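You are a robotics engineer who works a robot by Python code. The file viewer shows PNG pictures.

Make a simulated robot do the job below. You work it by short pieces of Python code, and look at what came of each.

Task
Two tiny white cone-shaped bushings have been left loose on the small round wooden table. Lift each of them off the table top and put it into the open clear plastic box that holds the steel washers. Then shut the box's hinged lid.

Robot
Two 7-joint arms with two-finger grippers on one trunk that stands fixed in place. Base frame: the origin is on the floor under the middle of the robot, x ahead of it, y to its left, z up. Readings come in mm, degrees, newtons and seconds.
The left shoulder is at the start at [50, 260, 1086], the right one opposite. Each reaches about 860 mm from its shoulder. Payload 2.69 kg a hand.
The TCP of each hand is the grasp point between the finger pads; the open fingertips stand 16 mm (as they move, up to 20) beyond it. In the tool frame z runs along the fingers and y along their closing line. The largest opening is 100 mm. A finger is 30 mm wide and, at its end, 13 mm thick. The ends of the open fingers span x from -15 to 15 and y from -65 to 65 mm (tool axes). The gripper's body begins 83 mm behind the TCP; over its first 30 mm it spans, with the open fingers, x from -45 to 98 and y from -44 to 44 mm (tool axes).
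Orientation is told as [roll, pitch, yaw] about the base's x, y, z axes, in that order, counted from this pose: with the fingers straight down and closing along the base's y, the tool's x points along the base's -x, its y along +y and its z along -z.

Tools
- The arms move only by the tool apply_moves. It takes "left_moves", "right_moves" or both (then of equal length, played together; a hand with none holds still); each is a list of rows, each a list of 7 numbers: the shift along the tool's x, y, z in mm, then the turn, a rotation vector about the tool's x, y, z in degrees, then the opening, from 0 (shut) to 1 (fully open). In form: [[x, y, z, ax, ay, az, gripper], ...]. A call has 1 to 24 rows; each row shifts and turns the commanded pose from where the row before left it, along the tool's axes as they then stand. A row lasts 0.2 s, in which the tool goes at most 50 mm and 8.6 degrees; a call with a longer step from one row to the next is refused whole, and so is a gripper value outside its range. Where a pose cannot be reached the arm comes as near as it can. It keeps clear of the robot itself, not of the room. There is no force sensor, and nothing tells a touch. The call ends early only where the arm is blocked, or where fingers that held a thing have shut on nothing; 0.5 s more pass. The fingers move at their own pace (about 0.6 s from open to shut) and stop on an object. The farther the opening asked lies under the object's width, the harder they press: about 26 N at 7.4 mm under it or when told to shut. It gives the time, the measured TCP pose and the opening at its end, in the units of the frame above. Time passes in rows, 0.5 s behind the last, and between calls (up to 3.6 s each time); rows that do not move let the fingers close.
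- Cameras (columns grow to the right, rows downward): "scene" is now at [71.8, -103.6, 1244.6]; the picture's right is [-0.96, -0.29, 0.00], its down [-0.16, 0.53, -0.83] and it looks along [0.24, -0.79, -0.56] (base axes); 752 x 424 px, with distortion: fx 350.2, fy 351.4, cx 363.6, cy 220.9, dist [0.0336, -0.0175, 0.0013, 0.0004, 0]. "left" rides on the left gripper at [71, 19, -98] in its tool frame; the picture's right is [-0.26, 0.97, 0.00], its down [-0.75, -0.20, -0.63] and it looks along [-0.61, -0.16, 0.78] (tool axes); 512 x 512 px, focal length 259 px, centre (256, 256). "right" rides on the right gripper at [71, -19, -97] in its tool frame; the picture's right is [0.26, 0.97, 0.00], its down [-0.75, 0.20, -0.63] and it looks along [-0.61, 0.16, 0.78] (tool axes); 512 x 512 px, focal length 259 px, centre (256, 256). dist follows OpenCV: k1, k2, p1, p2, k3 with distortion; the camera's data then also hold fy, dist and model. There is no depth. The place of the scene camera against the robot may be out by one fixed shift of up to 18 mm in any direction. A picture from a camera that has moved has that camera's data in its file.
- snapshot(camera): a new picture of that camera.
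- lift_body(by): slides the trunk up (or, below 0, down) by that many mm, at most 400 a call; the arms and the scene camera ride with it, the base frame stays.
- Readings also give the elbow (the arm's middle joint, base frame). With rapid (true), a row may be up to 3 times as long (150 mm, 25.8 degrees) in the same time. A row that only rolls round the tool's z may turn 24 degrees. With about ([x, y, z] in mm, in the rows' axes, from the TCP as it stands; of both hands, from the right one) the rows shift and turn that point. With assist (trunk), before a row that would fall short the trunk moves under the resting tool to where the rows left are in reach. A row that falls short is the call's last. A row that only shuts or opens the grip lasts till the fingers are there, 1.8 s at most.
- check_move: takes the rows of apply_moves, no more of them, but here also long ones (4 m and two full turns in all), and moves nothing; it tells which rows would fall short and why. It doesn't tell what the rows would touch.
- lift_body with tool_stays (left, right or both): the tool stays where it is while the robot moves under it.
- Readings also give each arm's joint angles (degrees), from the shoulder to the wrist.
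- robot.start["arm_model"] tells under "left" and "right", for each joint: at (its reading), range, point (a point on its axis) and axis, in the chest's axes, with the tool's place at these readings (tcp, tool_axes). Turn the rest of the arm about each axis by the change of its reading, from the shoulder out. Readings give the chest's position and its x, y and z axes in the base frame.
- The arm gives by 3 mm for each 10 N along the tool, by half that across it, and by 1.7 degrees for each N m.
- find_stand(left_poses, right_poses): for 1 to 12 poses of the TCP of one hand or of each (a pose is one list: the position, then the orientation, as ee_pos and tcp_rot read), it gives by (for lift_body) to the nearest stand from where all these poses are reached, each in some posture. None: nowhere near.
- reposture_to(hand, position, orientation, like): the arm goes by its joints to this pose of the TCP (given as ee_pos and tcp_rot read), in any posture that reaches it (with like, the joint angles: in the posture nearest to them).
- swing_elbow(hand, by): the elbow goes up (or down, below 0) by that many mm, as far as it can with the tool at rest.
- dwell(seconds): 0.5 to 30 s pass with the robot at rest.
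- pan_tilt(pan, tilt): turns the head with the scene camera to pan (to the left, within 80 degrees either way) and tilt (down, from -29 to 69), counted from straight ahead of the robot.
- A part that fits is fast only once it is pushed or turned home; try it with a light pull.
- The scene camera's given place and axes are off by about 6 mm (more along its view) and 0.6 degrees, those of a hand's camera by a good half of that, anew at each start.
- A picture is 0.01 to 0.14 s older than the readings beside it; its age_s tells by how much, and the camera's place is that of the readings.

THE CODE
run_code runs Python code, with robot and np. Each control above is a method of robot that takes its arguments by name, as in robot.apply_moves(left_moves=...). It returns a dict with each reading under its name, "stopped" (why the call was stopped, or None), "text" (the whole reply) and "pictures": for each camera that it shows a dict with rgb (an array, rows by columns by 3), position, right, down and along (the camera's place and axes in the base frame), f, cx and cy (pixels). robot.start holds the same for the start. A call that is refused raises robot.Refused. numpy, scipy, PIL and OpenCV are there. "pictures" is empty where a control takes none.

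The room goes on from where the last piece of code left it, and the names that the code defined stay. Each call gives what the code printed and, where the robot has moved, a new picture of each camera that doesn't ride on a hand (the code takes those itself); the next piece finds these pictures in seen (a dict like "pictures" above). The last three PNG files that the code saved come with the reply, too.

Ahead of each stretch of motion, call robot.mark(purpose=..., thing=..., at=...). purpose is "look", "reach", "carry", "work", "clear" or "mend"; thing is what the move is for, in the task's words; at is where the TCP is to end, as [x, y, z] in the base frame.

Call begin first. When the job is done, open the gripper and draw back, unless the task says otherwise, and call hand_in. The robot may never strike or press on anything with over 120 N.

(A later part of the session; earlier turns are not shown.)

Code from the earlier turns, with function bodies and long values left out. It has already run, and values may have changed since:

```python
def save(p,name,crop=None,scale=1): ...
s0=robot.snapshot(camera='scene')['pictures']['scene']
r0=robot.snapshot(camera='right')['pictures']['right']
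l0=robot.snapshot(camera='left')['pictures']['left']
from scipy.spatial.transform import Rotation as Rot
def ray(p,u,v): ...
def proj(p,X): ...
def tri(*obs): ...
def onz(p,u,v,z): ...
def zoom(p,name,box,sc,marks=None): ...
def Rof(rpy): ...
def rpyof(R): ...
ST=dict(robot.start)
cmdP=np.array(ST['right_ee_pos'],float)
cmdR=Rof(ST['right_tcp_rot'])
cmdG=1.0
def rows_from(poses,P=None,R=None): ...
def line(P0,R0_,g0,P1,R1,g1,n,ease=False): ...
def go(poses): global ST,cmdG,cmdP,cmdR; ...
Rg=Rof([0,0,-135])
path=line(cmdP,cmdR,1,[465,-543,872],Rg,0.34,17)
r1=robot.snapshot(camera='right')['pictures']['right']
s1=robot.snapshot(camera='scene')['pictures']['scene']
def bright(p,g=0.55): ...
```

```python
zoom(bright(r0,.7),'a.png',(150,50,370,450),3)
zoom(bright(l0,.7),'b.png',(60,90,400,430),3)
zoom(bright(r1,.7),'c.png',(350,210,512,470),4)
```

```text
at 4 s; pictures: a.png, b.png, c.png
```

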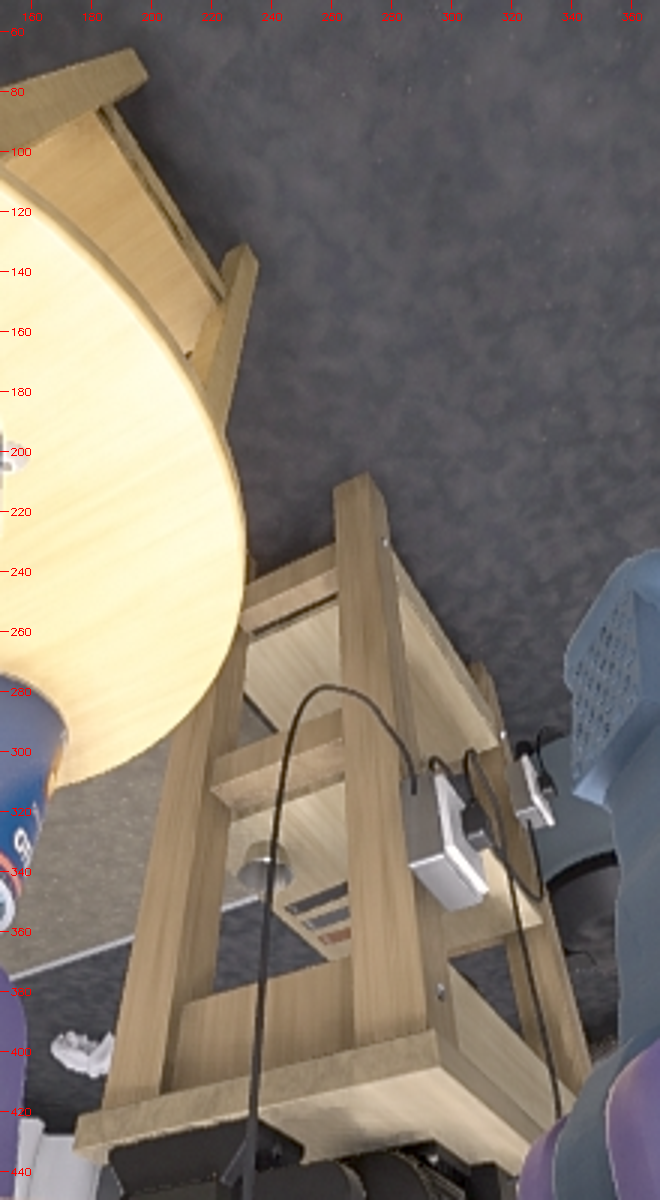

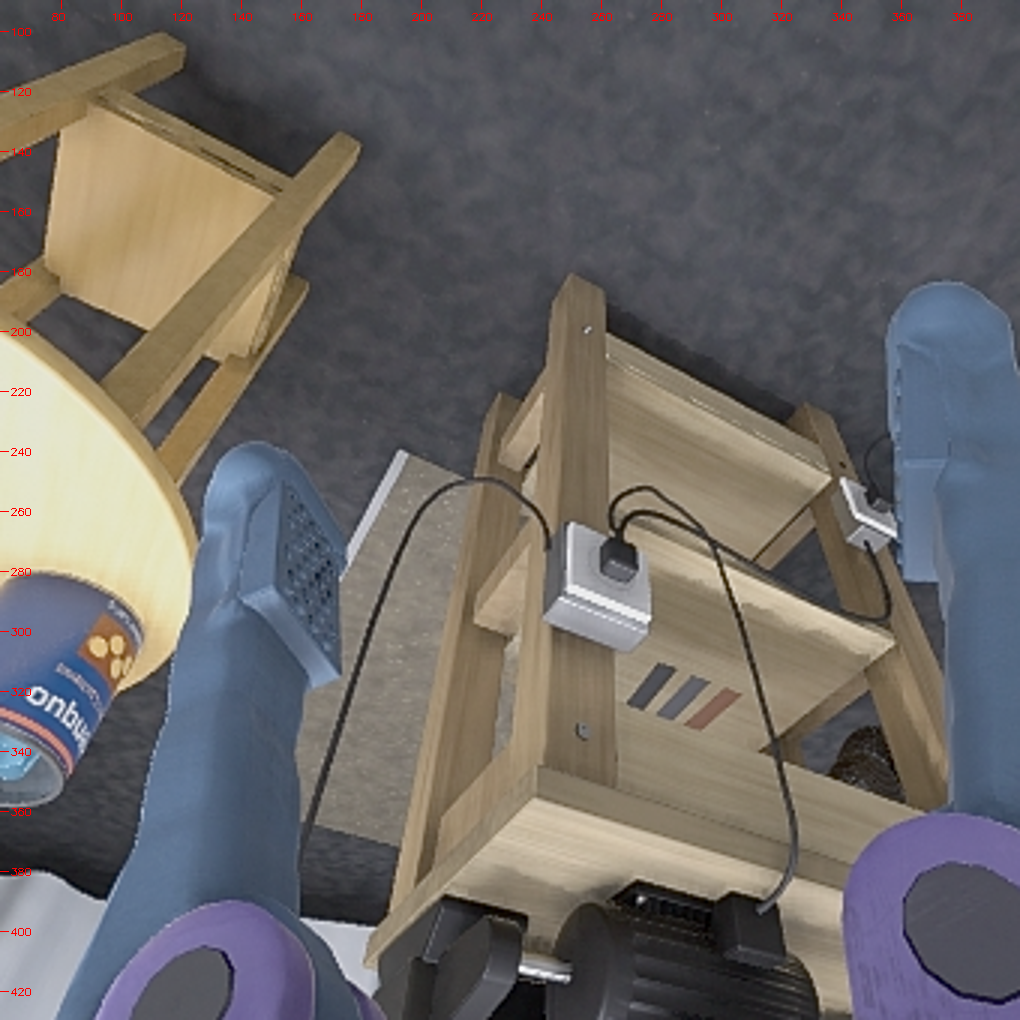

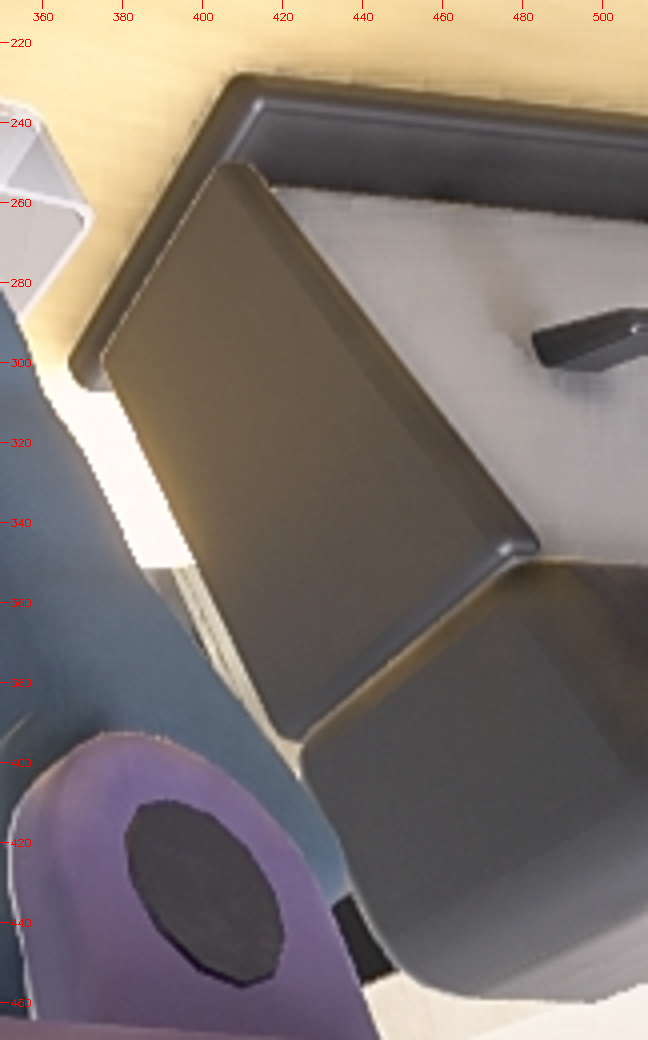

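```python
from scipy.optimize import least_squares
views={'s0':(s0,'s'),'r0':(r0,'r'),'l0':(l0,'l'),'r1':(r1,'r'),'s1':(s1,'s')}
tcp={'r0':(np.array(robot.start['right_ee_pos']),Rof(robot.start['right_tcp_rot']),100.2),'r1':(np.array(ST['right_ee_pos']),Rof(ST['right_tcp_rot']),33.9),
     'l0':(np.array(robot.start['left_ee_pos']),Rof(robot.start['left_tcp_rot']),100.1)}
for k in tcp:
    P,R,w=tcp[k];p=views[k][0];print(k,R.T@(p['position']-P),R.T@p['along'],R.T@p['right'])
def corr(p,e):
    C=np.stack([p['right'],p['down'],p['along']],1)
    C2=C@Rot.from_rotvec(e[3:6],degrees=True).as_matrix()
    q=dict(p);q['position']=p['position']+C@e[:3];q['right'],q['down'],q['along']=C2.T;return q
obs={
'A':([('s0',239.3,259.7),('r0',136.1,173.0),('r1',244.5,183.2)],.3),
'B':([('s0',212.4,262.4),('r0',151.6,204.7),('l0',10.2,224.5),('r1',292.9,112.9)],.3),
'w1':([('r0',100.6,141.3),('r1',245,244.3)],.5),
'w2':([('s0',261,242.2),('r0',85,153.3),('r1',281.6,252.5)],.5),
'w3':([('s0',257.3,234.5),('r0',69.8,165)],.5),
'lidn':([('s0',281,216),('r0',45,117),('r1',183.5,366)],1.),
'bb':([('s0',230.5,228),('r0',73.3,208.8),('r1',408.5,227.5)],1.),
'leg1':([('r0',194,65.3),('l0',114.3,100)],1.),
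'leg1b':([('r0',199.3,74.5),('l0',121.5,105.5)],1.),
'leg2':([('r0',231.5,130.5),('l0',173,133)],1.),
'leg2b':([('r0',236,137),('l0',180,138)],1.),
'leg3':([('r0',272,207),('l0',250,180.5)],.8),
'scr1':([('r0',278,230),('l0',255.3,199.3)],.5),
'scr2':([('r0',296.5,380),('l0',253.8,333.3)],.5),
'bc1':([('r0',294.5,392.7),('l0',239,344.7)],.8),
'bc2':([('r0',296.3,405),('l0',238,355.5)],.8),
}
floor=['leg1','leg1b','leg2','leg2b','leg3']
# pad corners: view, finger sign, corner, u, v
pads=[('r1',-1,1,217.3,211.5),('r1',1,1,299.5,230.7),('r1',-1,2,201.5,247),('r1',1,2,316,270.5),('r1',-1,3,195.3,287),('r1',1,3,298,305.5),
('r0',-1,1,144,196),('r0',1,1,360.5,246.5),('r0',-1,2,142.3,235),('r0',1,2,363.3,282.5),('r0',-1,3,143,278.5),('r0',1,3,340.3,314)]
def fing(fp,w,sg,q):
    # q=(x,y,z) on the +y finger when shut; fp: py,pz,a,z1,z2,zw
    py,pz,zw=fp[0],fp[1],fp[5]
    L=np.hypot(py,zw-pz);th=np.arcsin((w/2-py)/L)-np.arcsin(-py/L)
    dy,dz=q[1]-py,q[2]-pz
    return np.array([q[0],sg*(py+dy*np.cos(th)+dz*np.sin(th)),pz-dy*np.sin(th)+dz*np.cos(th)])
extra=[]
def solve(verbose=True):
    names=list(obs)
    x0=np.concatenate([np.zeros(18),[20,-70,10,12,-10,15,0]]+[tri(*[(views[v][0],u,w) for v,u,w in obs[n][0]])[0] for n in names])
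    vk=[k for k in views if views[k][1]!='s']
    x0=np.concatenate([x0,np.zeros(6*len(vk))])
    def unpack(x):
        E={'s':x[:6],'r':x[6:12],'l':x[12:18]}
        X={n:x[25+3*i:28+3*i] for i,n in enumerate(names)}
        N={k:x[25+3*len(names)+6*i:][:6] for i,k in enumerate(vk)}
        return E,x[18:25],X,N
    def f(x):
        E,fp,X,N=unpack(x)
        V={k:corr(p,E[c]+N.get(k,0)) for k,(p,c) in views.items()}
        r=[E['s']/[7,7,8,.45,.45,.45],E['r']/[2,2,3,.3,.3,.3],E['l']/[2,2,3,.3,.3,.3],(fp-[20,-70,10,12,-10,10,0])/[10,20,5,10,10,8,1]]
        for k in vk: r.append(N[k]/[.4,.4,.4,.1,.1,.1])
        for n in names:
            for v,u,w in obs[n][0]: r.append((proj(V[v],X[n])-[u,w])/obs[n][1])
        r.append([X[n][2]/2 for n in floor]);r.append([(X['A'][2]-X['B'][2])/.3,(X['w1'][2]-X['w2'][2])/.3,(X['w3'][2]-X['w2'][2])/.3])
        for v,sg,c,u,w in pads:
            P,R,wd=tcp[v];q={1:(fp[2],fp[6],fp[3]),2:(fp[2],fp[6],fp[4]),3:(-fp[2],fp[6],fp[4])}[c]
            r.append((proj(corr(CT,E['r']),fing(fp,wd,sg,q))-[u,w])/.8)
        for g in extra: r.append(g(V,fp,X,E))
        return np.concatenate([np.ravel(a) for a in r])
    s=least_squares(f,x0,loss='soft_l1',f_scale=2)
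    sd=np.sqrt(np.diag(np.linalg.inv(s.jac.T@s.jac)))
    E,fp,X,N=unpack(s.x);Es,fps,Xs,_=unpack(sd)
    if verbose:
        print('cost',s.cost,len(s.fun)-len(x0))
        for k in E: print(k,E[k],Es[k])
        print('fp',fp,fps)
        for n in names: print(n,X[n],Xs[n])
    return {k:corr(p,E[c]+N.get(k,0)) for k,(p,c) in views.items()},E,fp,X
def camtool(k):
    P,R,w=tcp[k];p=views[k][0]
    return np.array([R.T@(p['position']-P),R.T@p['right'],R.T@p['down'],R.T@p['along']])
m=(camtool('r0')+camtool('r1'))/2
np.set_printoptions(precision=4);print(camtool('r0'),camtool('r1'));np.set_printoptions(precision=2)
CT=dict(position=m[0],right=m[1],down=m[2],along=m[3],f=258.9,cx=256.,cy=256.)
V,E,fp,X=solve()
```

```text
r0 [ 72.73 -18.04 -97.87] [-0.61  0.16  0.78] [ 0.26  0.97 -0.  ]
r1 [ 68.92 -19.8  -96.71] [-0.61  0.16  0.78] [0.26 0.97 0.  ]
l0 [ 69.73  19.57 -97.49] [-0.61 -0.16  0.78] [-0.26  0.97  0.  ]
[[ 72.7313 -18.0439 -97.8687]
 [  0.2568   0.9664  -0.0015]
 [ -0.7514   0.1987  -0.6291]
 [ -0.6078   0.1626   0.7773]] [[ 68.9212 -19.8044 -96.706 ]
 [  0.2561   0.9666   0.0022]
 [ -0.7515   0.2005  -0.6285]
 [ -0.608    0.1594   0.7779]]
code10:37: RuntimeWarning: invalid value encountered in arcsin
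  L=np.hypot(py,zw-pz);th=np.arcsin((w/2-py)/L)-np.arcsin(-py/L)
cost 91.91427541415794 60
s [  2.91  -2.75 -11.27   0.06   0.18   0.21] [4.5  4.38 5.88 0.32 0.33 0.36]
r [ 0.63  0.27  1.33  0.13  0.18 -0.09] [0.38 1.37 1.61 0.18 0.17 0.13]
l [-0.95 -0.95 -0.66  0.03 -0.44 -0.06] [1.99 1.68 2.49 0.19 0.19 0.19]
fp [  29.29 -132.44   10.5     5.23  -22.64   39.89   11.02] [1.78 5.25 0.21 2.14 1.96 3.16 0.39]
A [ 457.41 -538.56  801.6 ] [0.56 0.69 2.15]
B [ 503.45 -516.63  801.55] [0.62 0.72 2.16]
w1 [ 428.21 -586.15  794.83] [0.7  0.86 2.19]
w2 [ 450.74 -608.78  794.85] [0.72 0.96 2.19]
w3 [ 473.64 -631.6   794.85] [1.07 1.18 2.21]
lidn [ 382.33 -592.97  884.65] [0.84 0.89 2.01]
bb [ 549.65 -640.34  790.96] [1.62 2.57 3.56]
leg1 [ 385.16 -611.51   -0.11] [3.49 3.81 1.99]
leg1b [ 408.67 -591.38    0.05] [3.54 3.8  1.99]
leg2 [ 562.   -436.39   -0.01] [4.04 3.99 1.99]
leg2b [ 585.26 -414.16   -0.01] [4.1  4.01 1.99]
leg3 [ 855.47 -169.64    0.06] [4.83 4.08 1.99]
scr1 [ 870.72 -145.95  180.23] [ 5.72  3.15 10.03]
scr2 [ 874.98 -144.49  855.  ] [4.11 2.07 3.53]
bc1 [ 842.2  -167.71  901.41] [4.45 2.17 3.5 ]
bc2 [ 839.97 -167.58  927.85] [4.37 2.13 3.32]
at 4 s; pictures: none, as the robot has not moved
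```

```python
sn=robot.snapshot(camera='right');print(sn['text']);print(sn.keys());print(sn['pictures']['right']['position'],r1['position'])
CT['position']=np.array([71,-19,-97.3])
def mirror_tri(cam,uvL,uvR):
    o1,d1=ray(cam,*uvL);o2,d2=ray(cam,*uvR);M=np.array([1,-1,1]);o1=o1*M;d1=d1*M
    A=np.zeros((3,3));b=np.zeros(3)
    for o,d in((o1,d1),(o2,d2)):
        Q=np.eye(3)-np.outer(d,d);A+=Q;b+=Q@o
    Xx=np.linalg.solve(A,b);return Xx,np.linalg.norm(np.cross(Xx-o1,d1))
for i in range(0,12,2): print(pads[i][0],pads[i][2],mirror_tri(CT,pads[i][3:],pads[i+1][3:]))
print('pivots',mirror_tri(CT,(107.7,403.5),(400.7,432.5)))
```

```text
taken
dict_keys(['stopped', 'text', 'taken', 'pictures'])
[ 499.4 -480.6  969.7] [ 499.4 -480.6  969.7]
r1 1 (array([ 6.02, 21.23, 13.84]), np.float64(0.08405322512153349))
r1 2 (array([  6.94,  23.98, -16.75]), np.float64(0.0029152339170420414))
r1 3 (array([-14.12,  23.68, -18.46]), np.float64(0.013333775516309224))
r0 1 (array([ 6.52, 54.79, 11.49]), np.float64(0.25289310846286184))
r0 2 (array([  6.64,  46.12, -17.21]), np.float64(0.46328814761606546))
r0 3 (array([-15.08,  45.69, -18.11]), np.float64(0.04159605486607961))
pivots (array([  9.79,  33.44, -75.52]), np.float64(0.0872003375409688))
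at 4 s; pictures: none, as the robot has not moved
```

```python
RT=6.3
def theta(fp,w):
    py,pz=fp[0],fp[1];L=np.hypot(50+RT-py,16-RT-pz);return np.arcsin((w/2+RT-py)/L),L
def fing(fp,w,sg,q):
    th,L=theta(fp,w);dy,dz=q[1],q[2]+L
    return np.array([q[0],sg*(fp[0]+dy*np.cos(th)+dz*np.sin(th)),fp[1]-dy*np.sin(th)+dz*np.cos(th)])
sil=[('r1',-1,222.5,215),('r1',-1,219,235),('r1',1,290,230),('r1',1,283,247),('r0',-1,149.3,200),('r0',-1,149.3,225),('r0',1,351,245),('r0',1,340,263),
     ('r1',-1,207,190),('r1',1,308,214.5),('r0',-1,129,175),('r0',1,369,232.5)]
def segdist(o,d,a,b):
    Q=np.eye(3)-np.outer(d,d);a2=Q@(a-o);e=Q@(b-a);t=np.clip(-a2@e/(e@e),0,1);return np.linalg.norm(a2+t*e)
def handcam(k):
    P,R,w=tcp[k];p=dict(views[k][0])
    if views[k][1]=='r':
        p['position']=0.5*(p['position']+P+R@CT['position'])
    return p
stips=[('s1','r1',-1,8.7,229.7,243.3),('s1','r1',-1,-8.7,240.5,240.3)]
def solve(verbose=True):
    names=list(obs);vk=[k for k in views if views[k][1]!='s']
    base={k:(handcam(k) if k in vk else views[k][0]) for k in views}
    fp0=np.array([32,-76,10,-2,-3,-2,-32,12.]);nf=18+len(fp0)
    x0=np.concatenate([np.zeros(18),fp0]+[tri(*[(views[v][0],u,w) for v,u,w in obs[n][0]])[0] for n in names]+[np.zeros(6*len(vk))])
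    def unpack(x):
        return {'s':x[:6],'r':x[6:12],'l':x[12:18]},x[18:nf],{n:x[nf+3*i:][:3] for i,n in enumerate(names)},{k:x[nf+3*len(names)+6*i:][:6] for i,k in enumerate(vk)}
    def f(x,show=False):
        E,fp,X,N=unpack(x)
        V={k:corr(base[k],E[c]+N.get(k,0)) for k,(p,c) in views.items()};C=corr(CT,E['r'])
        r={'pri':np.r_[E['s']/[7,7,8,.45,.45,.45],E['r']/[2,2,3,.3,.3,.3],E['l']/[2,2,3,.3,.3,.3],(fp-fp0)/10]}
        for k in vk: r['n'+k]=N[k]/[.7,.7,.7,.12,.12,.12]
        for n in names: r[n]=[(proj(V[v],X[n])-[u,w])/obs[n][1] for v,u,w in obs[n][0]]
        r['z']=[X[n][2]/2 for n in floor]+[(X['A'][2]-X['B'][2])/.3,(X['w1'][2]-X['w2'][2])/.3,(X['w3'][2]-X['w2'][2])/.3]
        r['pads']=[(proj(C,fing(fp,tcp[v][2],sg,{1:(fp[2],fp[3],fp[4]),2:(fp[2],fp[5],fp[6]),3:(-fp[2],fp[5],fp[6])}[c]))-[u,w])/.8 for v,sg,c,u,w in pads]
        r['piv']=[(proj(C,[fp[7],-fp[0],fp[1]])-[107.7,403.5])/5,(proj(C,[fp[7],fp[0],fp[1]])-[400.7,432.5])/5]
        r['sil']=[(segdist(*ray(C,u,w),fing(fp,tcp[v][2],sg,(15-RT,0,0)),fing(fp,tcp[v][2],sg,(RT-15,0,0)))-RT)/.7 for v,sg,u,w in sil]
        r['stips']=[(proj(V[s],tcp[v][0]+tcp[v][1]@fing(fp,tcp[v][2],sg,(xx,0,0)))-[u,w])/.6 for s,v,sg,xx,u,w in stips]
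        if show:
            for k in ('A','B','w1','w2','pads','piv','sil','stips'): print(' res',k,np.ravel(r[k]))
        return np.concatenate([np.ravel(a) for a in r.values()])
    s=least_squares(f,x0,loss='soft_l1',f_scale=2)
    sd=np.sqrt(np.diag(np.linalg.inv(s.jac.T@s.jac)))
    E,fp,X,N=unpack(s.x);Es,fps,Xs,_=unpack(sd)
    if verbose:
        print('cost',s.cost,len(s.fun)-len(x0));f(s.x,True)
        for k in E: print(k,E[k],Es[k])
        print('fp',fp,fps)
        for n in names:
            if not n.startswith(('leg','scr','bc')): print(n,X[n],Xs[n])
    return {k:corr(base[k],E[c]+N.get(k,0)) for k,(p,c) in views.items()},E,fp,X
V,E,fp,X=solve()
```

```text
cost 13.533928764460276 80
 res A [ 0.06  0.1   0.09 -0.1   0.08  0.  ]
 res B [-0.14  0.06 -0.47 -0.21 -0.33  0.12 -0.05 -0.23]
 res w1 [ 0.23  0.2  -0.03  0.29]
 res w2 [ 0.85  0.33 -0.04  0.33  0.06 -0.12]
 res pads [ 0.2  -0.25  1.29 -0.07  0.37  0.35  0.12  0.65 -0.41 -0.32 -1.37 -0.27
  0.66  0.24  0.06 -0.33 -0.14  1.06  0.79 -0.91 -0.6  -0.39 -0.37 -0.01]
 res piv [ 0.19 -0.19 -0.12  0.02]
 res sil [-0.14  0.41 -0.68 -0.76 -0.26 -0.06 -0.07 -0.19  0.74 -0.12  0.37 -0.04]
 res stips [-0.03 -0.74 -1.79 -0.22]
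s [-1.1  -4.96 -8.57  0.01  0.25  0.15] [4.2  4.04 5.44 0.32 0.32 0.35]
r [ 0.63  0.55  2.15  0.04  0.19 -0.14] [0.34 0.51 0.64 0.17 0.16 0.12]
l [-1.35 -0.76 -1.33 -0.09 -0.38 -0.11] [2.05 1.6  2.3  0.19 0.19 0.19]
fp [ 30.98 -75.63  10.42  -4.29  -7.15  -4.16 -34.56  12.67] [0.65 0.96 0.17 0.27 0.69 0.29 0.53 1.74]
A [ 458.94 -538.01  803.78] [0.66 0.75 1.17]
B [ 504.44 -516.26  803.75] [0.72 0.71 1.19]
w1 [ 429.98 -585.35  796.76] [0.76 0.96 1.3 ]
w2 [ 452.33 -607.79  796.79] [0.78 1.06 1.3 ]
w3 [ 475.2  -630.63  796.79] [1.12 1.27 1.33]
lidn [ 384.36 -592.35  885.59] [0.87 1.01 1.09]
bb [ 550.26 -638.75  793.21] [1.61 2.61 3.07]
at 4 s; pictures: none, as the robot has not moved
```

```python
nB=np.array([1,1,0])/2**.5; aB=np.array([1,-1,0])/2**.5; O=np.array([452.3,-607.8,0])
def loc(P): return np.array([(P-O)@nB,(P-O)@aB,P[2]])
def wor(n,a,z): return O+n*nB+a*aB+np.array([0,0,z])
print('A',loc(X['A']),'B',loc(X['B']),'lid',loc(X['lidn']))
ptsA=[(233.5,177),(256.4,176),(245,165),(237,169),(253,168.5)]
ptsB=[(277.6,110),(304.8,108),(292,93.3),(290,124.7)]
pts0=[(138,164.3),(144.3,171),(134,166),(142.5,166.5)]
def fc(x):
    z,r=x
    return [np.linalg.norm((onz(V['r1'],*p,z)-X['A'])[:2])-r for p in ptsA]+[np.linalg.norm((onz(V['r1'],*p,z)-X['B'])[:2])-r for p in ptsB]+[.5*(np.linalg.norm((onz(V['r0'],*p,z)-X['A'])[:2])-r) for p in pts0]+[.3*(np.linalg.norm((onz(V['s0'],*p,z)-X[k])[:2])-r) for k,p in [('A',(239.5,267.2)),('B',(212.7,269.8))]]
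s=least_squares(fc,[790,8]);print('base z, radius',s.x,s.fun)
print('top r',np.linalg.norm(onz(V['r1'],237.3,183,803.8)-onz(V['r1'],251.7,183,803.8))/2)
for nm,ob in {'rim far-front':[('s0',238.5,221.8),('r0',65,199),('r1',372.5,263)],'rim near-hinge':[('s0',279.5,242),('r0',85,114.5),('r1',203,286)],'rim near-front':[('s0',251,251.5),('r0',122.5,158.5)],'rim far-hinge':[('s0',265,215),('r0',26.5,165)],'bot near-front':[('s0',255,263.5),('r0',131,149.5)],'bot near-hinge':[('s0',283,254.5),('r0',97,109.5)],'lid low near':[('s0',282.5,241),('r0',80.5,110.5),('r1',200.3,291)],'tab near':[('r0',12,143.5),('r1',252.7,388.5),('s0',274,204.5)]}.items():
    P,e=tri(*[(V[v],u,w) for v,u,w in ob]);print(nm,loc(P),e)
for uv in [(225,205),(285,218.5),(355,236)]: print('front wall foot',loc(onz(V['r1'],*uv,s.x[0])))
```

```text
A [ 54.04 -44.65 803.78] B [101.6  -27.86 803.75] lid [-37.12 -58.97 885.59]
base z, radius [792.51   8.1 ] [ 0.03 -0.16  0.09 -0.43 -0.06 -0.18  0.24  0.05  0.35  0.11 -0.3  -0.07
  0.11  0.34  0.2 ]
top r 4.791980035587534
rim far-front [ 29.41  56.83 826.13] [1.0, 0.7, 0.5]
rim near-hinge [-26.64 -57.9  826.28] [1.0, 1.1, 0.5]
rim near-front [ 30.   -54.65 822.28] [0.4, 0.4]
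rim far-hinge [-27.48  59.87 823.47] [0.5, 0.5]
bot near-front [ 28.02 -56.15 792.07] [0.2, 0.2]
bot near-hinge [-28.6  -56.74 793.23] [0.4, 0.4]
lid low near [-32.02 -58.66 827.44] [0.5, 0.7, 1.0]
tab near [-37.11 -14.7  891.85] [1.2, 2.0, 3.2]
front wall foot [ 28.83 -54.15 792.51]
front wall foot [ 29.49  -6.73 792.51]
front wall foot [ 28.77  54.06 792.51]
at 4 s; pictures: none, as the robot has not moved
```

```python
robot.mark(purpose='reach',thing='first white bushing',at=[459,-538,812])
go(line(cmdP,cmdR,cmdG,[459,-538,828],Rg,0.28,3,True))
def shot(k):
    r=robot.snapshot(camera='right')['pictures']['right'];s=robot.snapshot(camera='scene')['pictures']['scene']
    views['r'+k]=(r,'r');views['s'+k]=(s,'s');tcp['r'+k]=(np.array(ST['right_ee_pos']),Rof(ST['right_tcp_rot']),ST['right_gripper_width'])
    return r,s
r2,s2=shot('2')
print(camtool('r2'))
zoom(r2,'a.png',(170,90,370,310),5)
zoom(bright(s2,.7),'b.png',(200,215,290,285),11)
```

```text
stopped None | cmd [ 459. -538.  828.] [   0.    0. -135.] | meas [458.3, -538.7, 829.1] [-0.2, 0.2, -135.1] 27.1 [-43.0, 123.0, 8.4, 87.3, -58.5, 55.6, -42.4] [189.0, -533.0, 1207.1] [-0.9, -0.1, 1087.0]
[[ 70.31 -18.99 -97.29]
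 [  0.26   0.97   0.  ]
 [ -0.75   0.2   -0.63]
 [ -0.61   0.16   0.78]]
at 5 s; pictures: scene, a.png, b.png
```

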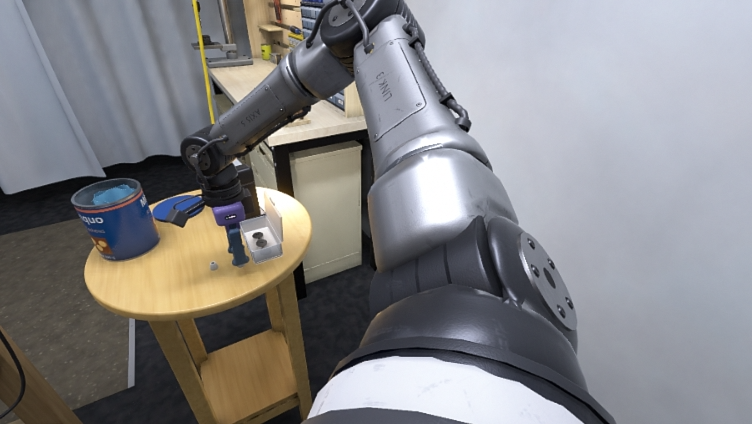

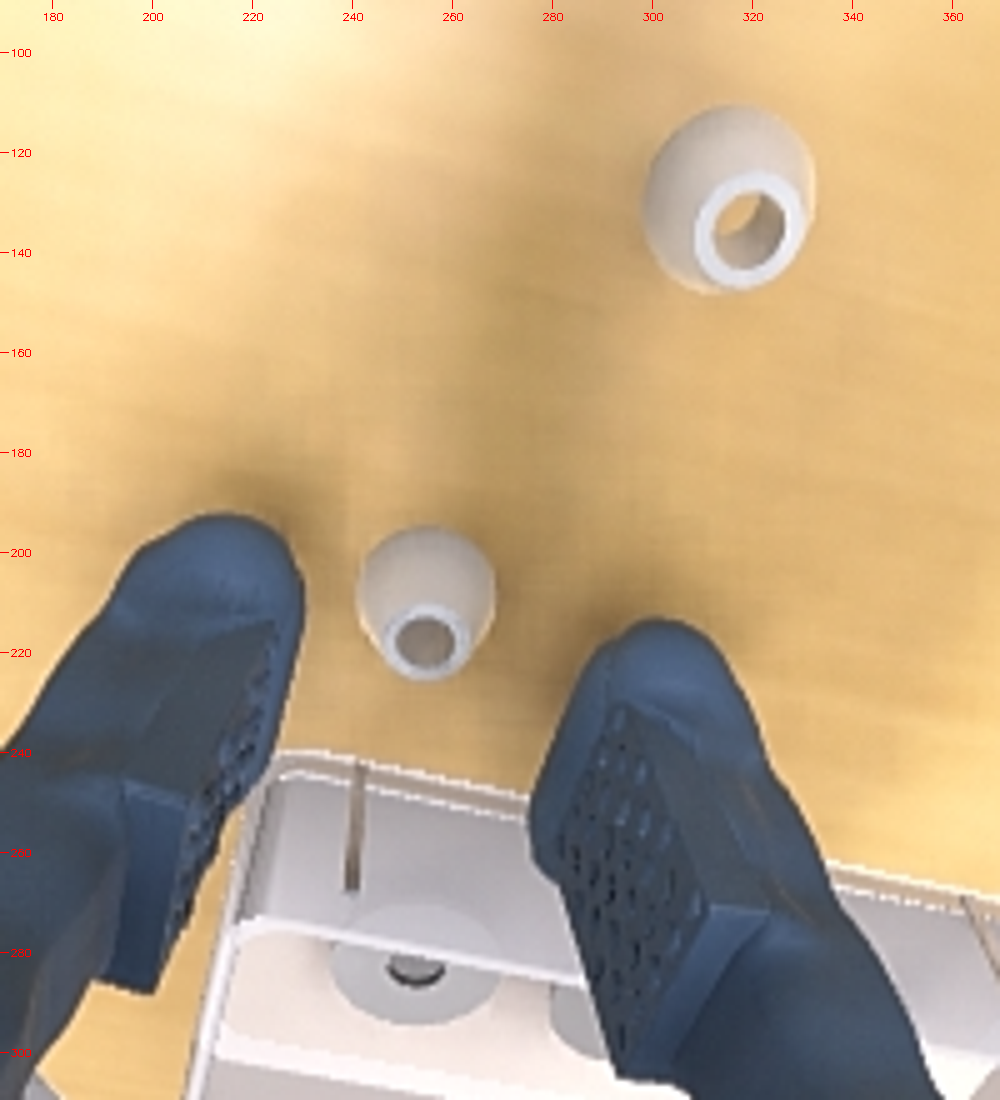

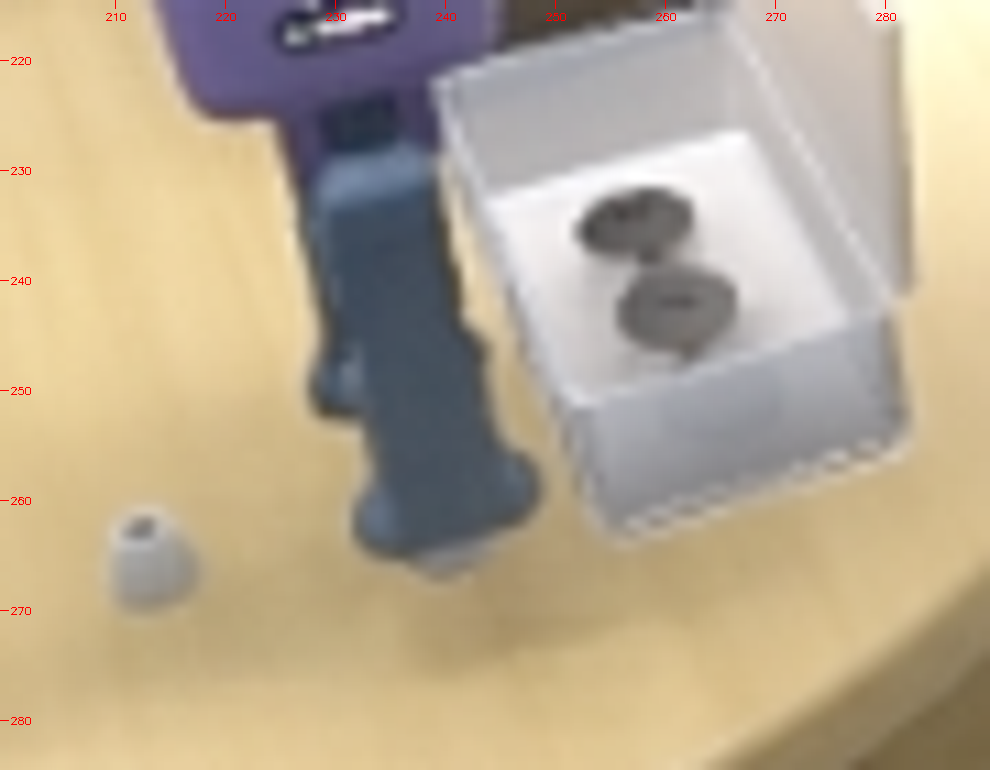

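```python
obs['A'][0].append(('r2',254.6,217.8));obs['B'][0].append(('r2',319.3,135.3));obs['w1'][0].append(('r2',252.8,282.8))
pads+=[('r2',-1,1,224.5,213.5),('r2',1,1,293,229.5),('r2',-1,2,207.5,248.3),('r2',1,2,311,269.8),('r2',-1,3,200.3,288.3),('r2',1,3,293,305)]
sil+=[('r2',-1,229.3,219),('r2',-1,225.5,237),('r2',1,283.3,229),('r2',1,276.3,246),('r2',-1,214.5,192),('r2',1,301.5,213)]
stips+=[('s2','r2',-1,8.7,235.2,261.8),('s2','r2',-1,-8.7,245.3,259.0),('s2','r2',1,8.7,230.8,249.3)]
V,E,fp,X=solve()
for k in ('r2',):
    P,R,w=tcp[k];print('A in tool',R.T@(X['A']-P))
C=corr(CT,E['r'])
def intool(k,Xw):
    v=V[k];d=Xw-v['position'];return C['position']+(d@v['right'])*C['right']+(d@v['down'])*C['down']+(d@v['along'])*C['along']
print('via cam',intool('r2',X['A']))
ptsA2=[(241,208),(268.7,208),(255,194.3)];ptsB2=[(297.8,131),(332.7,128),(317,110),(313,148.3)]
s=least_squares(lambda x: fc(x)+[np.linalg.norm((onz(V['r2'],*p,x[0])-X['A'])[:2])-x[1] for p in ptsA2]+[np.linalg.norm((onz(V['r2'],*p,x[0])-X['B'])[:2])-x[1] for p in ptsB2],[790,8]);print(s.x,s.fun)
for w in (34,27,20,14,0): print(w,fing(fp,w,1,(0,0,0))[2]+RT)
```

```text
cost 19.113904760869687 110
 res A [ 0.06  0.09  0.1  -0.19  0.23 -0.17 -0.1   0.12]
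 res B [-0.2  -0.07 -0.49 -0.27 -0.28  0.09 -0.25 -0.04  0.14 -0.15]
 res w1 [ 0.13  0.22  0.06  0.42 -0.1  -0.19]
 res w2 [ 0.83  0.24 -0.04  0.38  0.02 -0.11]
 res pads [ 0.54 -0.25  0.95 -0.29  0.47  0.08 -0.01  0.29 -0.28 -0.45 -1.46 -0.47
  0.88  0.32 -0.07 -0.5  -0.27  0.94  0.93 -1.09 -0.68 -0.37 -0.24 -0.04
  0.08 -0.04  1.38  0.11 -0.04  0.73  0.22  0.68 -0.38 -0.09 -0.69 -0.03]
 res piv [ 0.32 -0.21 -0.14 -0.01]
 res sil [-0.12  0.42 -0.66 -0.73 -0.17  0.01  0.05 -0.05  0.75 -0.14  0.43 -0.03
  0.12  0.42 -0.41 -0.23  0.79  0.02]
 res stips [-0.59 -0.95 -2.33 -0.42  0.57 -0.12 -0.64 -0.14  1.02  1.43]
s [-1.85 -5.11 -8.56 -0.    0.35  0.08] [4.2  4.   5.19 0.31 0.32 0.34]
r [ 0.7   0.63  2.33  0.11  0.16 -0.1 ] [0.31 0.47 0.57 0.17 0.15 0.11]
l [-1.26 -0.86 -0.91 -0.05 -0.43 -0.11] [2.02 1.6  2.24 0.18 0.19 0.19]
fp [ 30.76 -75.54  10.43  -4.41  -7.09  -4.12 -34.45  12.82] [0.56 0.9  0.14 0.23 0.56 0.25 0.45 1.66]
A [ 458.48 -538.42  803.2 ] [0.47 0.58 0.89]
B [ 504.02 -516.68  803.16] [0.54 0.55 0.92]
w1 [ 429.46 -585.78  796.35] [0.59 0.8  1.01]
w2 [ 451.8  -608.18  796.37] [0.63 0.88 1.02]
w3 [ 474.6  -631.02  796.36] [0.99 1.11 1.06]
lidn [ 383.9  -592.62  885.32] [0.78 0.9  0.97]
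bb [ 549.87 -639.45  792.49] [1.48 2.52 2.96]
A in tool [ 0.24  0.02 25.91]
via cam [-0.03  0.09 25.84]
[792.11   8.15] [ 0.   -0.23  0.09 -0.42 -0.09 -0.24  0.2   0.07  0.23  0.11 -0.29 -0.11
  0.12  0.39  0.29 -0.3  -0.14  0.28 -0.09  0.15 -0.16  0.54]
34 19.431403582523945
27 19.06723076131421
20 18.56214942003699
14 18.01523462548568
0 16.317483183521947
at 5 s; pictures: none, as the robot has not moved
```

```python
go([([459,-538,818],Rg,.28),([459,-538,812.5],Rg,.28),([459,-538,811],Rg,.28),([459,-538,811],Rg,.07)])
r3,s3=shot('3')
zoom(r3,'a.png',(170,110,370,330),5)
zoom(bright(s3,.7),'b.png',(200,215,290,285),11)
```

```text
stopped None | cmd [ 459. -538.  811.] [   0.    0. -135.] | meas [457.1, -536.9, 812.3] [-0.2, 0.2, -135.1] 10.4 [-45.8, 123.0, 8.9, 87.0, -58.7, 53.5, -42.2] [193.0, -534.7, 1202.1] [-1.1, 0.1, 1087.1]
at 7 s; pictures: scene, a.png, b.png
```

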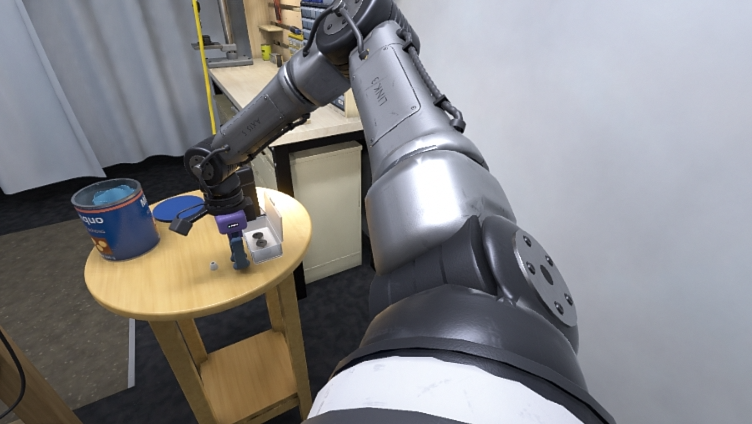

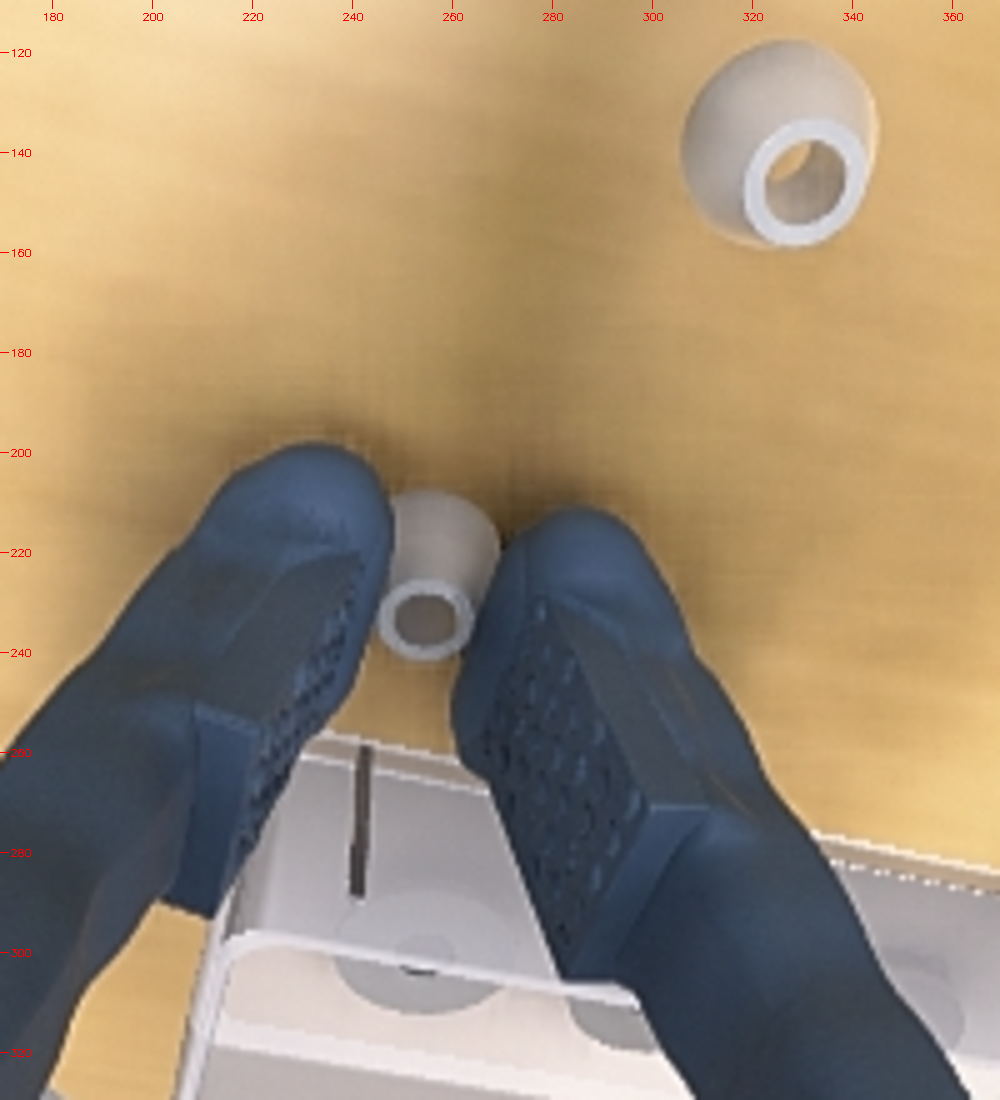

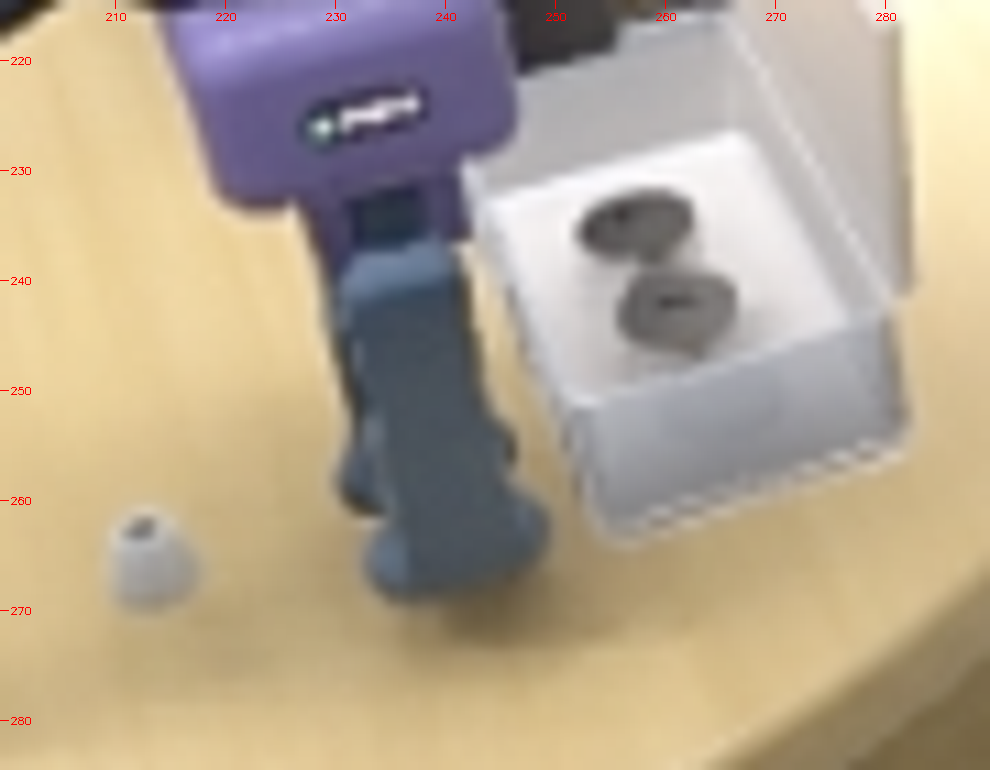

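```python
O=np.array([*X['w2'][:2],0]);print(loc(X['w1']),loc(X['w3']),loc(cmdP))
pA=wor(0.3,-16,816.5)
robot.mark(purpose='carry',thing='first white bushing',at=[float(v) for v in pA])
go([([459,-538,817],Rg,.07),([459,-538,831],Rg,.07),([458.7,-540,847],Rg,.07),([457.5,-545,857],Rg,.07)])
r4=robot.snapshot(camera='right')['pictures']['right']
zoom(r4,'a.png',(170,90,390,330),4)
```

```text
[  0.04 -31.64 796.35] [ -0.03  32.26 796.36] [ 54.72 -44.54 811.  ]
stopped None | cmd [ 457.5 -545.   857. ] [   0.    0. -135.] | meas [455.7, -544.1, 857.6] [-0.2, 0.2, -135.1] 7.7 [-37.5, 122.3, 6.8, 87.5, -58.4, 59.6, -43.3] [174.7, -537.0, 1214.7] [-0.9, -0.1, 1087.0]
at 8 s; pictures: scene, a.png
```

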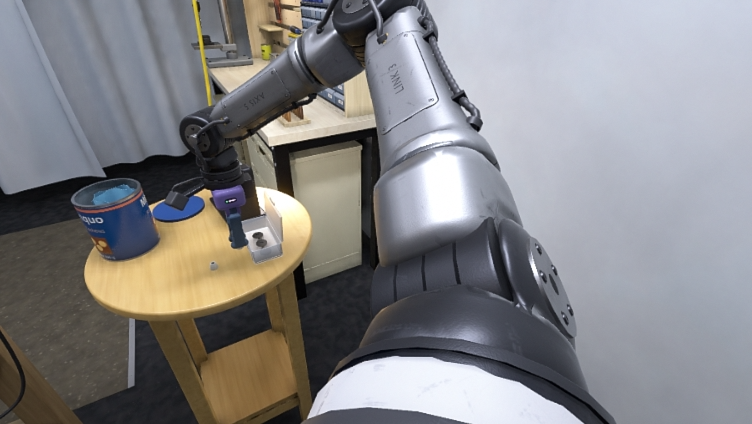

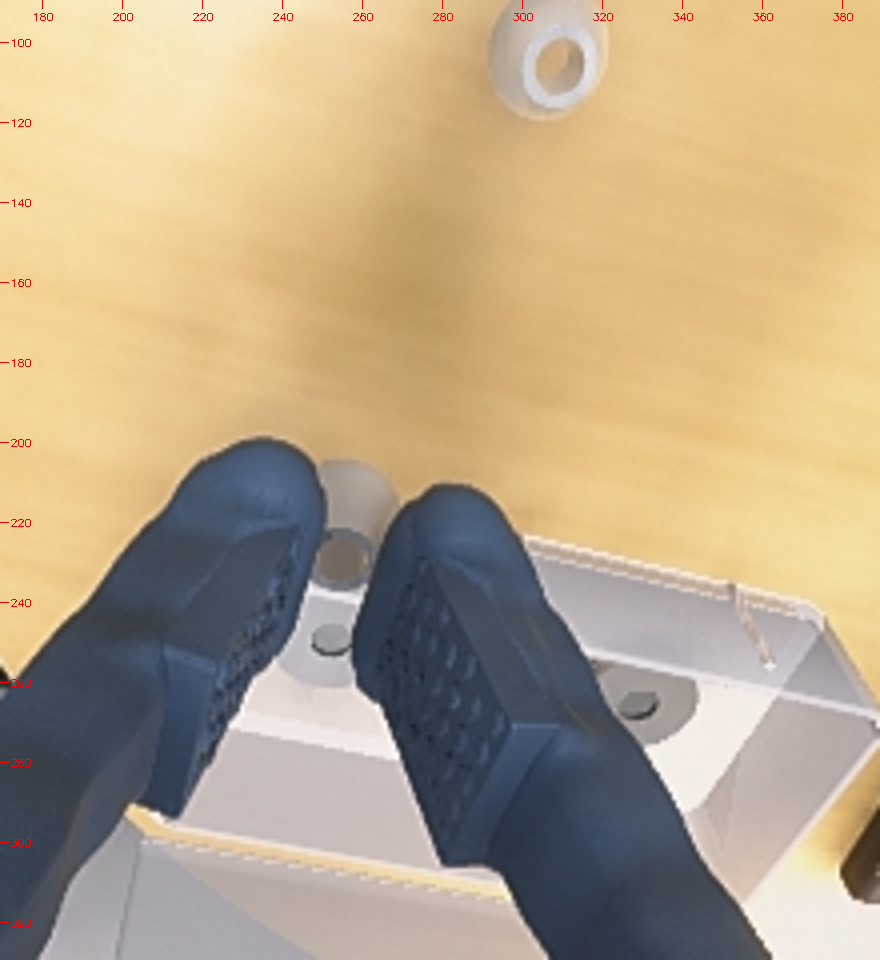

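```python
r4b=robot.snapshot(camera='right')['pictures']['right']
dif=np.abs(r4b['rgb'][206:236,250:264].astype(float)-r4['rgb'][206:236,250:264]).mean();print('diff',dif,loc(cmdP))
if dif<20:
    pA=wor(0.8,-14.5,820.3)
    robot.mark(purpose='carry',thing='first white bushing',at=[float(v) for v in pA])
    go([(wor(40,-35,860),Rg,.07),(wor(22,-25,860),Rg,.07),(wor(6,-17,855),Rg,.07),(wor(1,-14.5,842),Rg,.07),(wor(.8,-14.5,828),Rg,.07),(pA,Rg,.07)])
r5,s5=shot('5')
zoom(r5,'a.png',(130,110,400,380),4)
zoom(bright(s5,.7),'b.png',(200,185,300,285),9)
```

```text
diff 1.107936507936508 [ 48.71 -40.65 857.  ]
stopped None | cmd [ 442.11 -597.36  820.3 ] [   0.    0. -135.] | meas [441.4, -595.3, 822.7] [0.1, -0.1, -135.1] 6.8 [-42.0, 117.7, 6.2, 81.1, -59.3, 57.8, -50.7] [169.6, -550.2, 1190.6] [-1.3, 0.3, 1087.2]
at 10 s; pictures: scene, a.png, b.png
```

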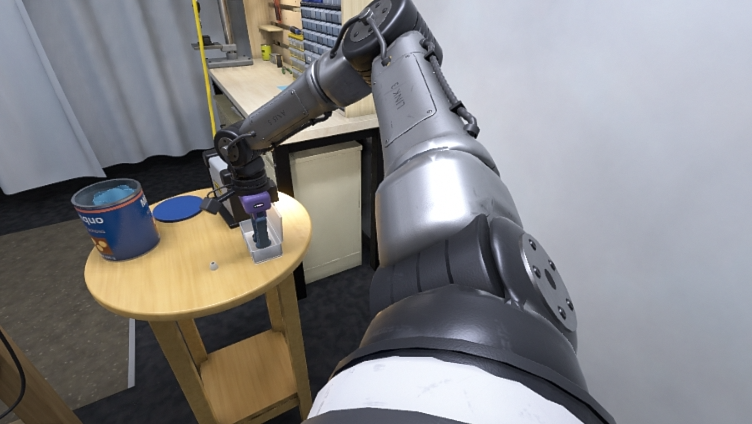

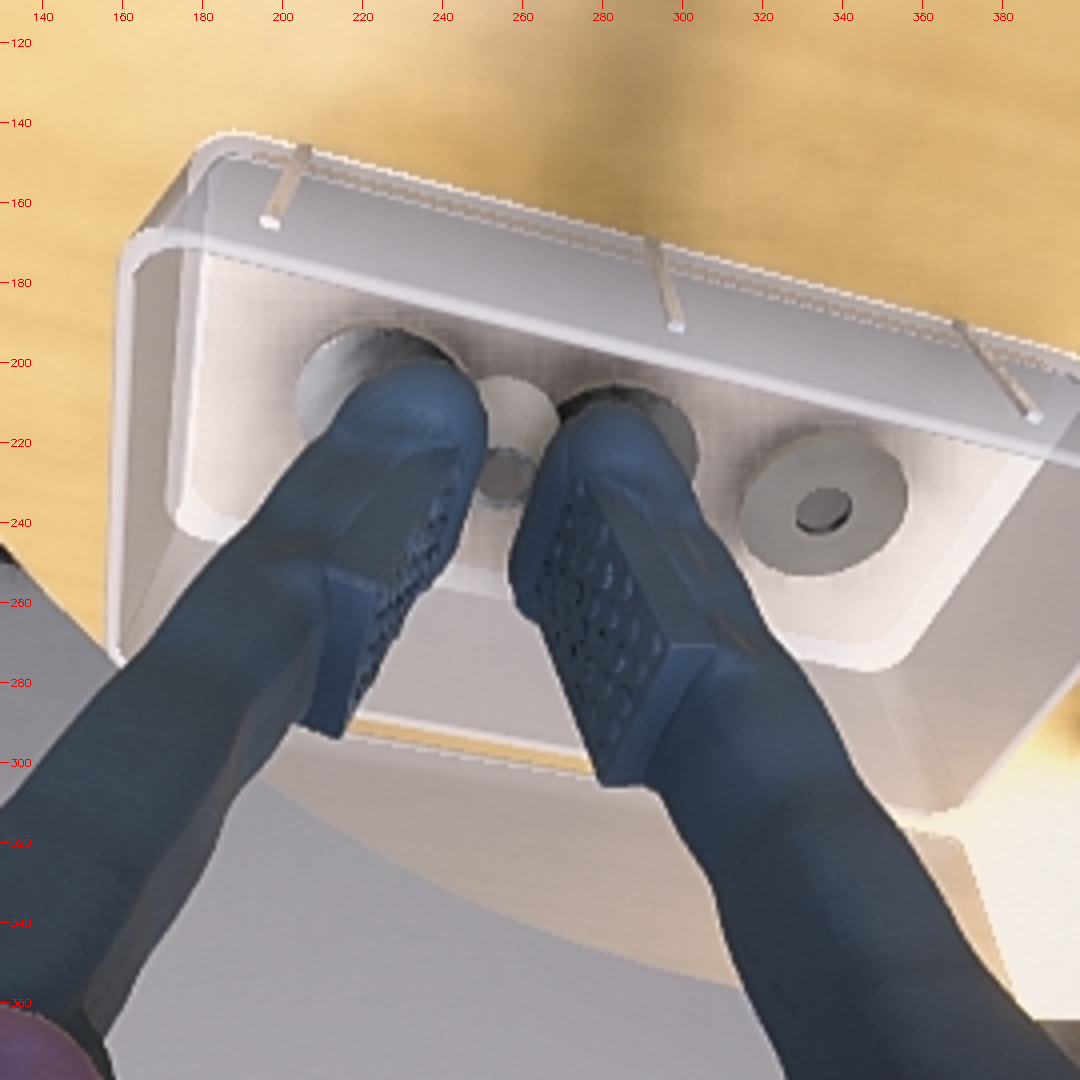

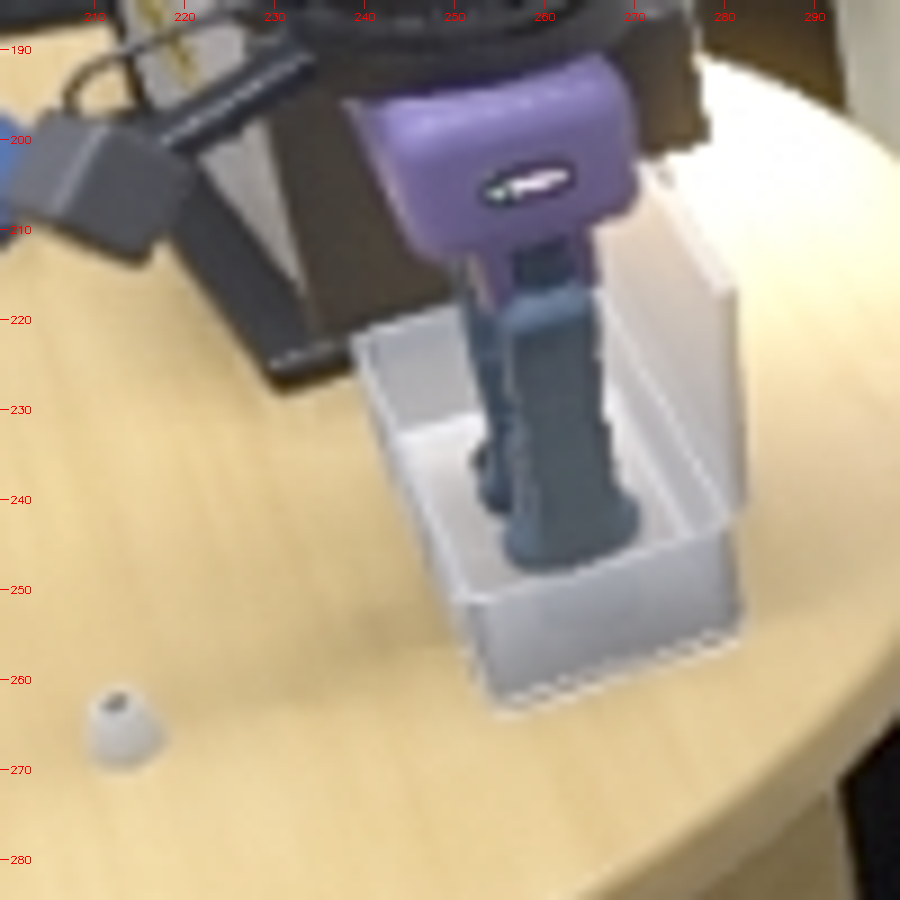

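```python
robot.mark(purpose='clear',thing='first white bushing',at=[float(v) for v in wor(2,-15,852)])
go([(pA,Rg,.26),(wor(.8,-14.5,834),Rg,.26),(wor(2,-15,853),Rg,.26)])
r6=robot.snapshot(camera='right')['pictures']['right']
pB=np.array([X['B'][0]+1.1,X['B'][1]-0.9,809.7]);lB=loc(pB);print(lB)
robot.mark(purpose='reach',thing='second white bushing',at=[float(v) for v in pB])
go([(wor(20,-17,860),Rg,.26),(wor(55,-21,858),Rg,.26),(wor(86,-25,846),Rg,.26),(wor(99,lB[1],834),Rg,.26),(wor(lB[0],lB[1],826),Rg,.26)])
r7,s7=shot('7')
zoom(r6,'c.png',(130,110,400,380),3)
zoom(r7,'a.png',(150,150,390,390),4)
zoom(bright(s7,.7),'b.png',(190,185,300,285),9)
```

```text
stopped None | cmd [ 442.61 -596.16  853.  ] [   0.    0. -135.] | meas [441.4, -596.9, 851.2] [0.1, -0.1, -135.1] 25.7 [-36.0, 117.9, 4.3, 82.2, -59.6, 61.5, -50.4] [160.4, -550.1, 1199.9] [-0.8, -0.2, 1087.0]
[101.76 -26.36 809.7 ]
stopped None | cmd [ 505.12 -517.58  826.  ] [   0.    0. -135.] | meas [504.2, -516.5, 823.9] [0.0, -0.2, -135.1] 25.7 [-52.8, 129.7, 15.3, 79.7, -53.2, 55.6, -42.8] [233.0, -509.9, 1202.4] [-0.8, -0.1, 1087.0]
at 12 s; pictures: scene, c.png, a.png, b.png
```

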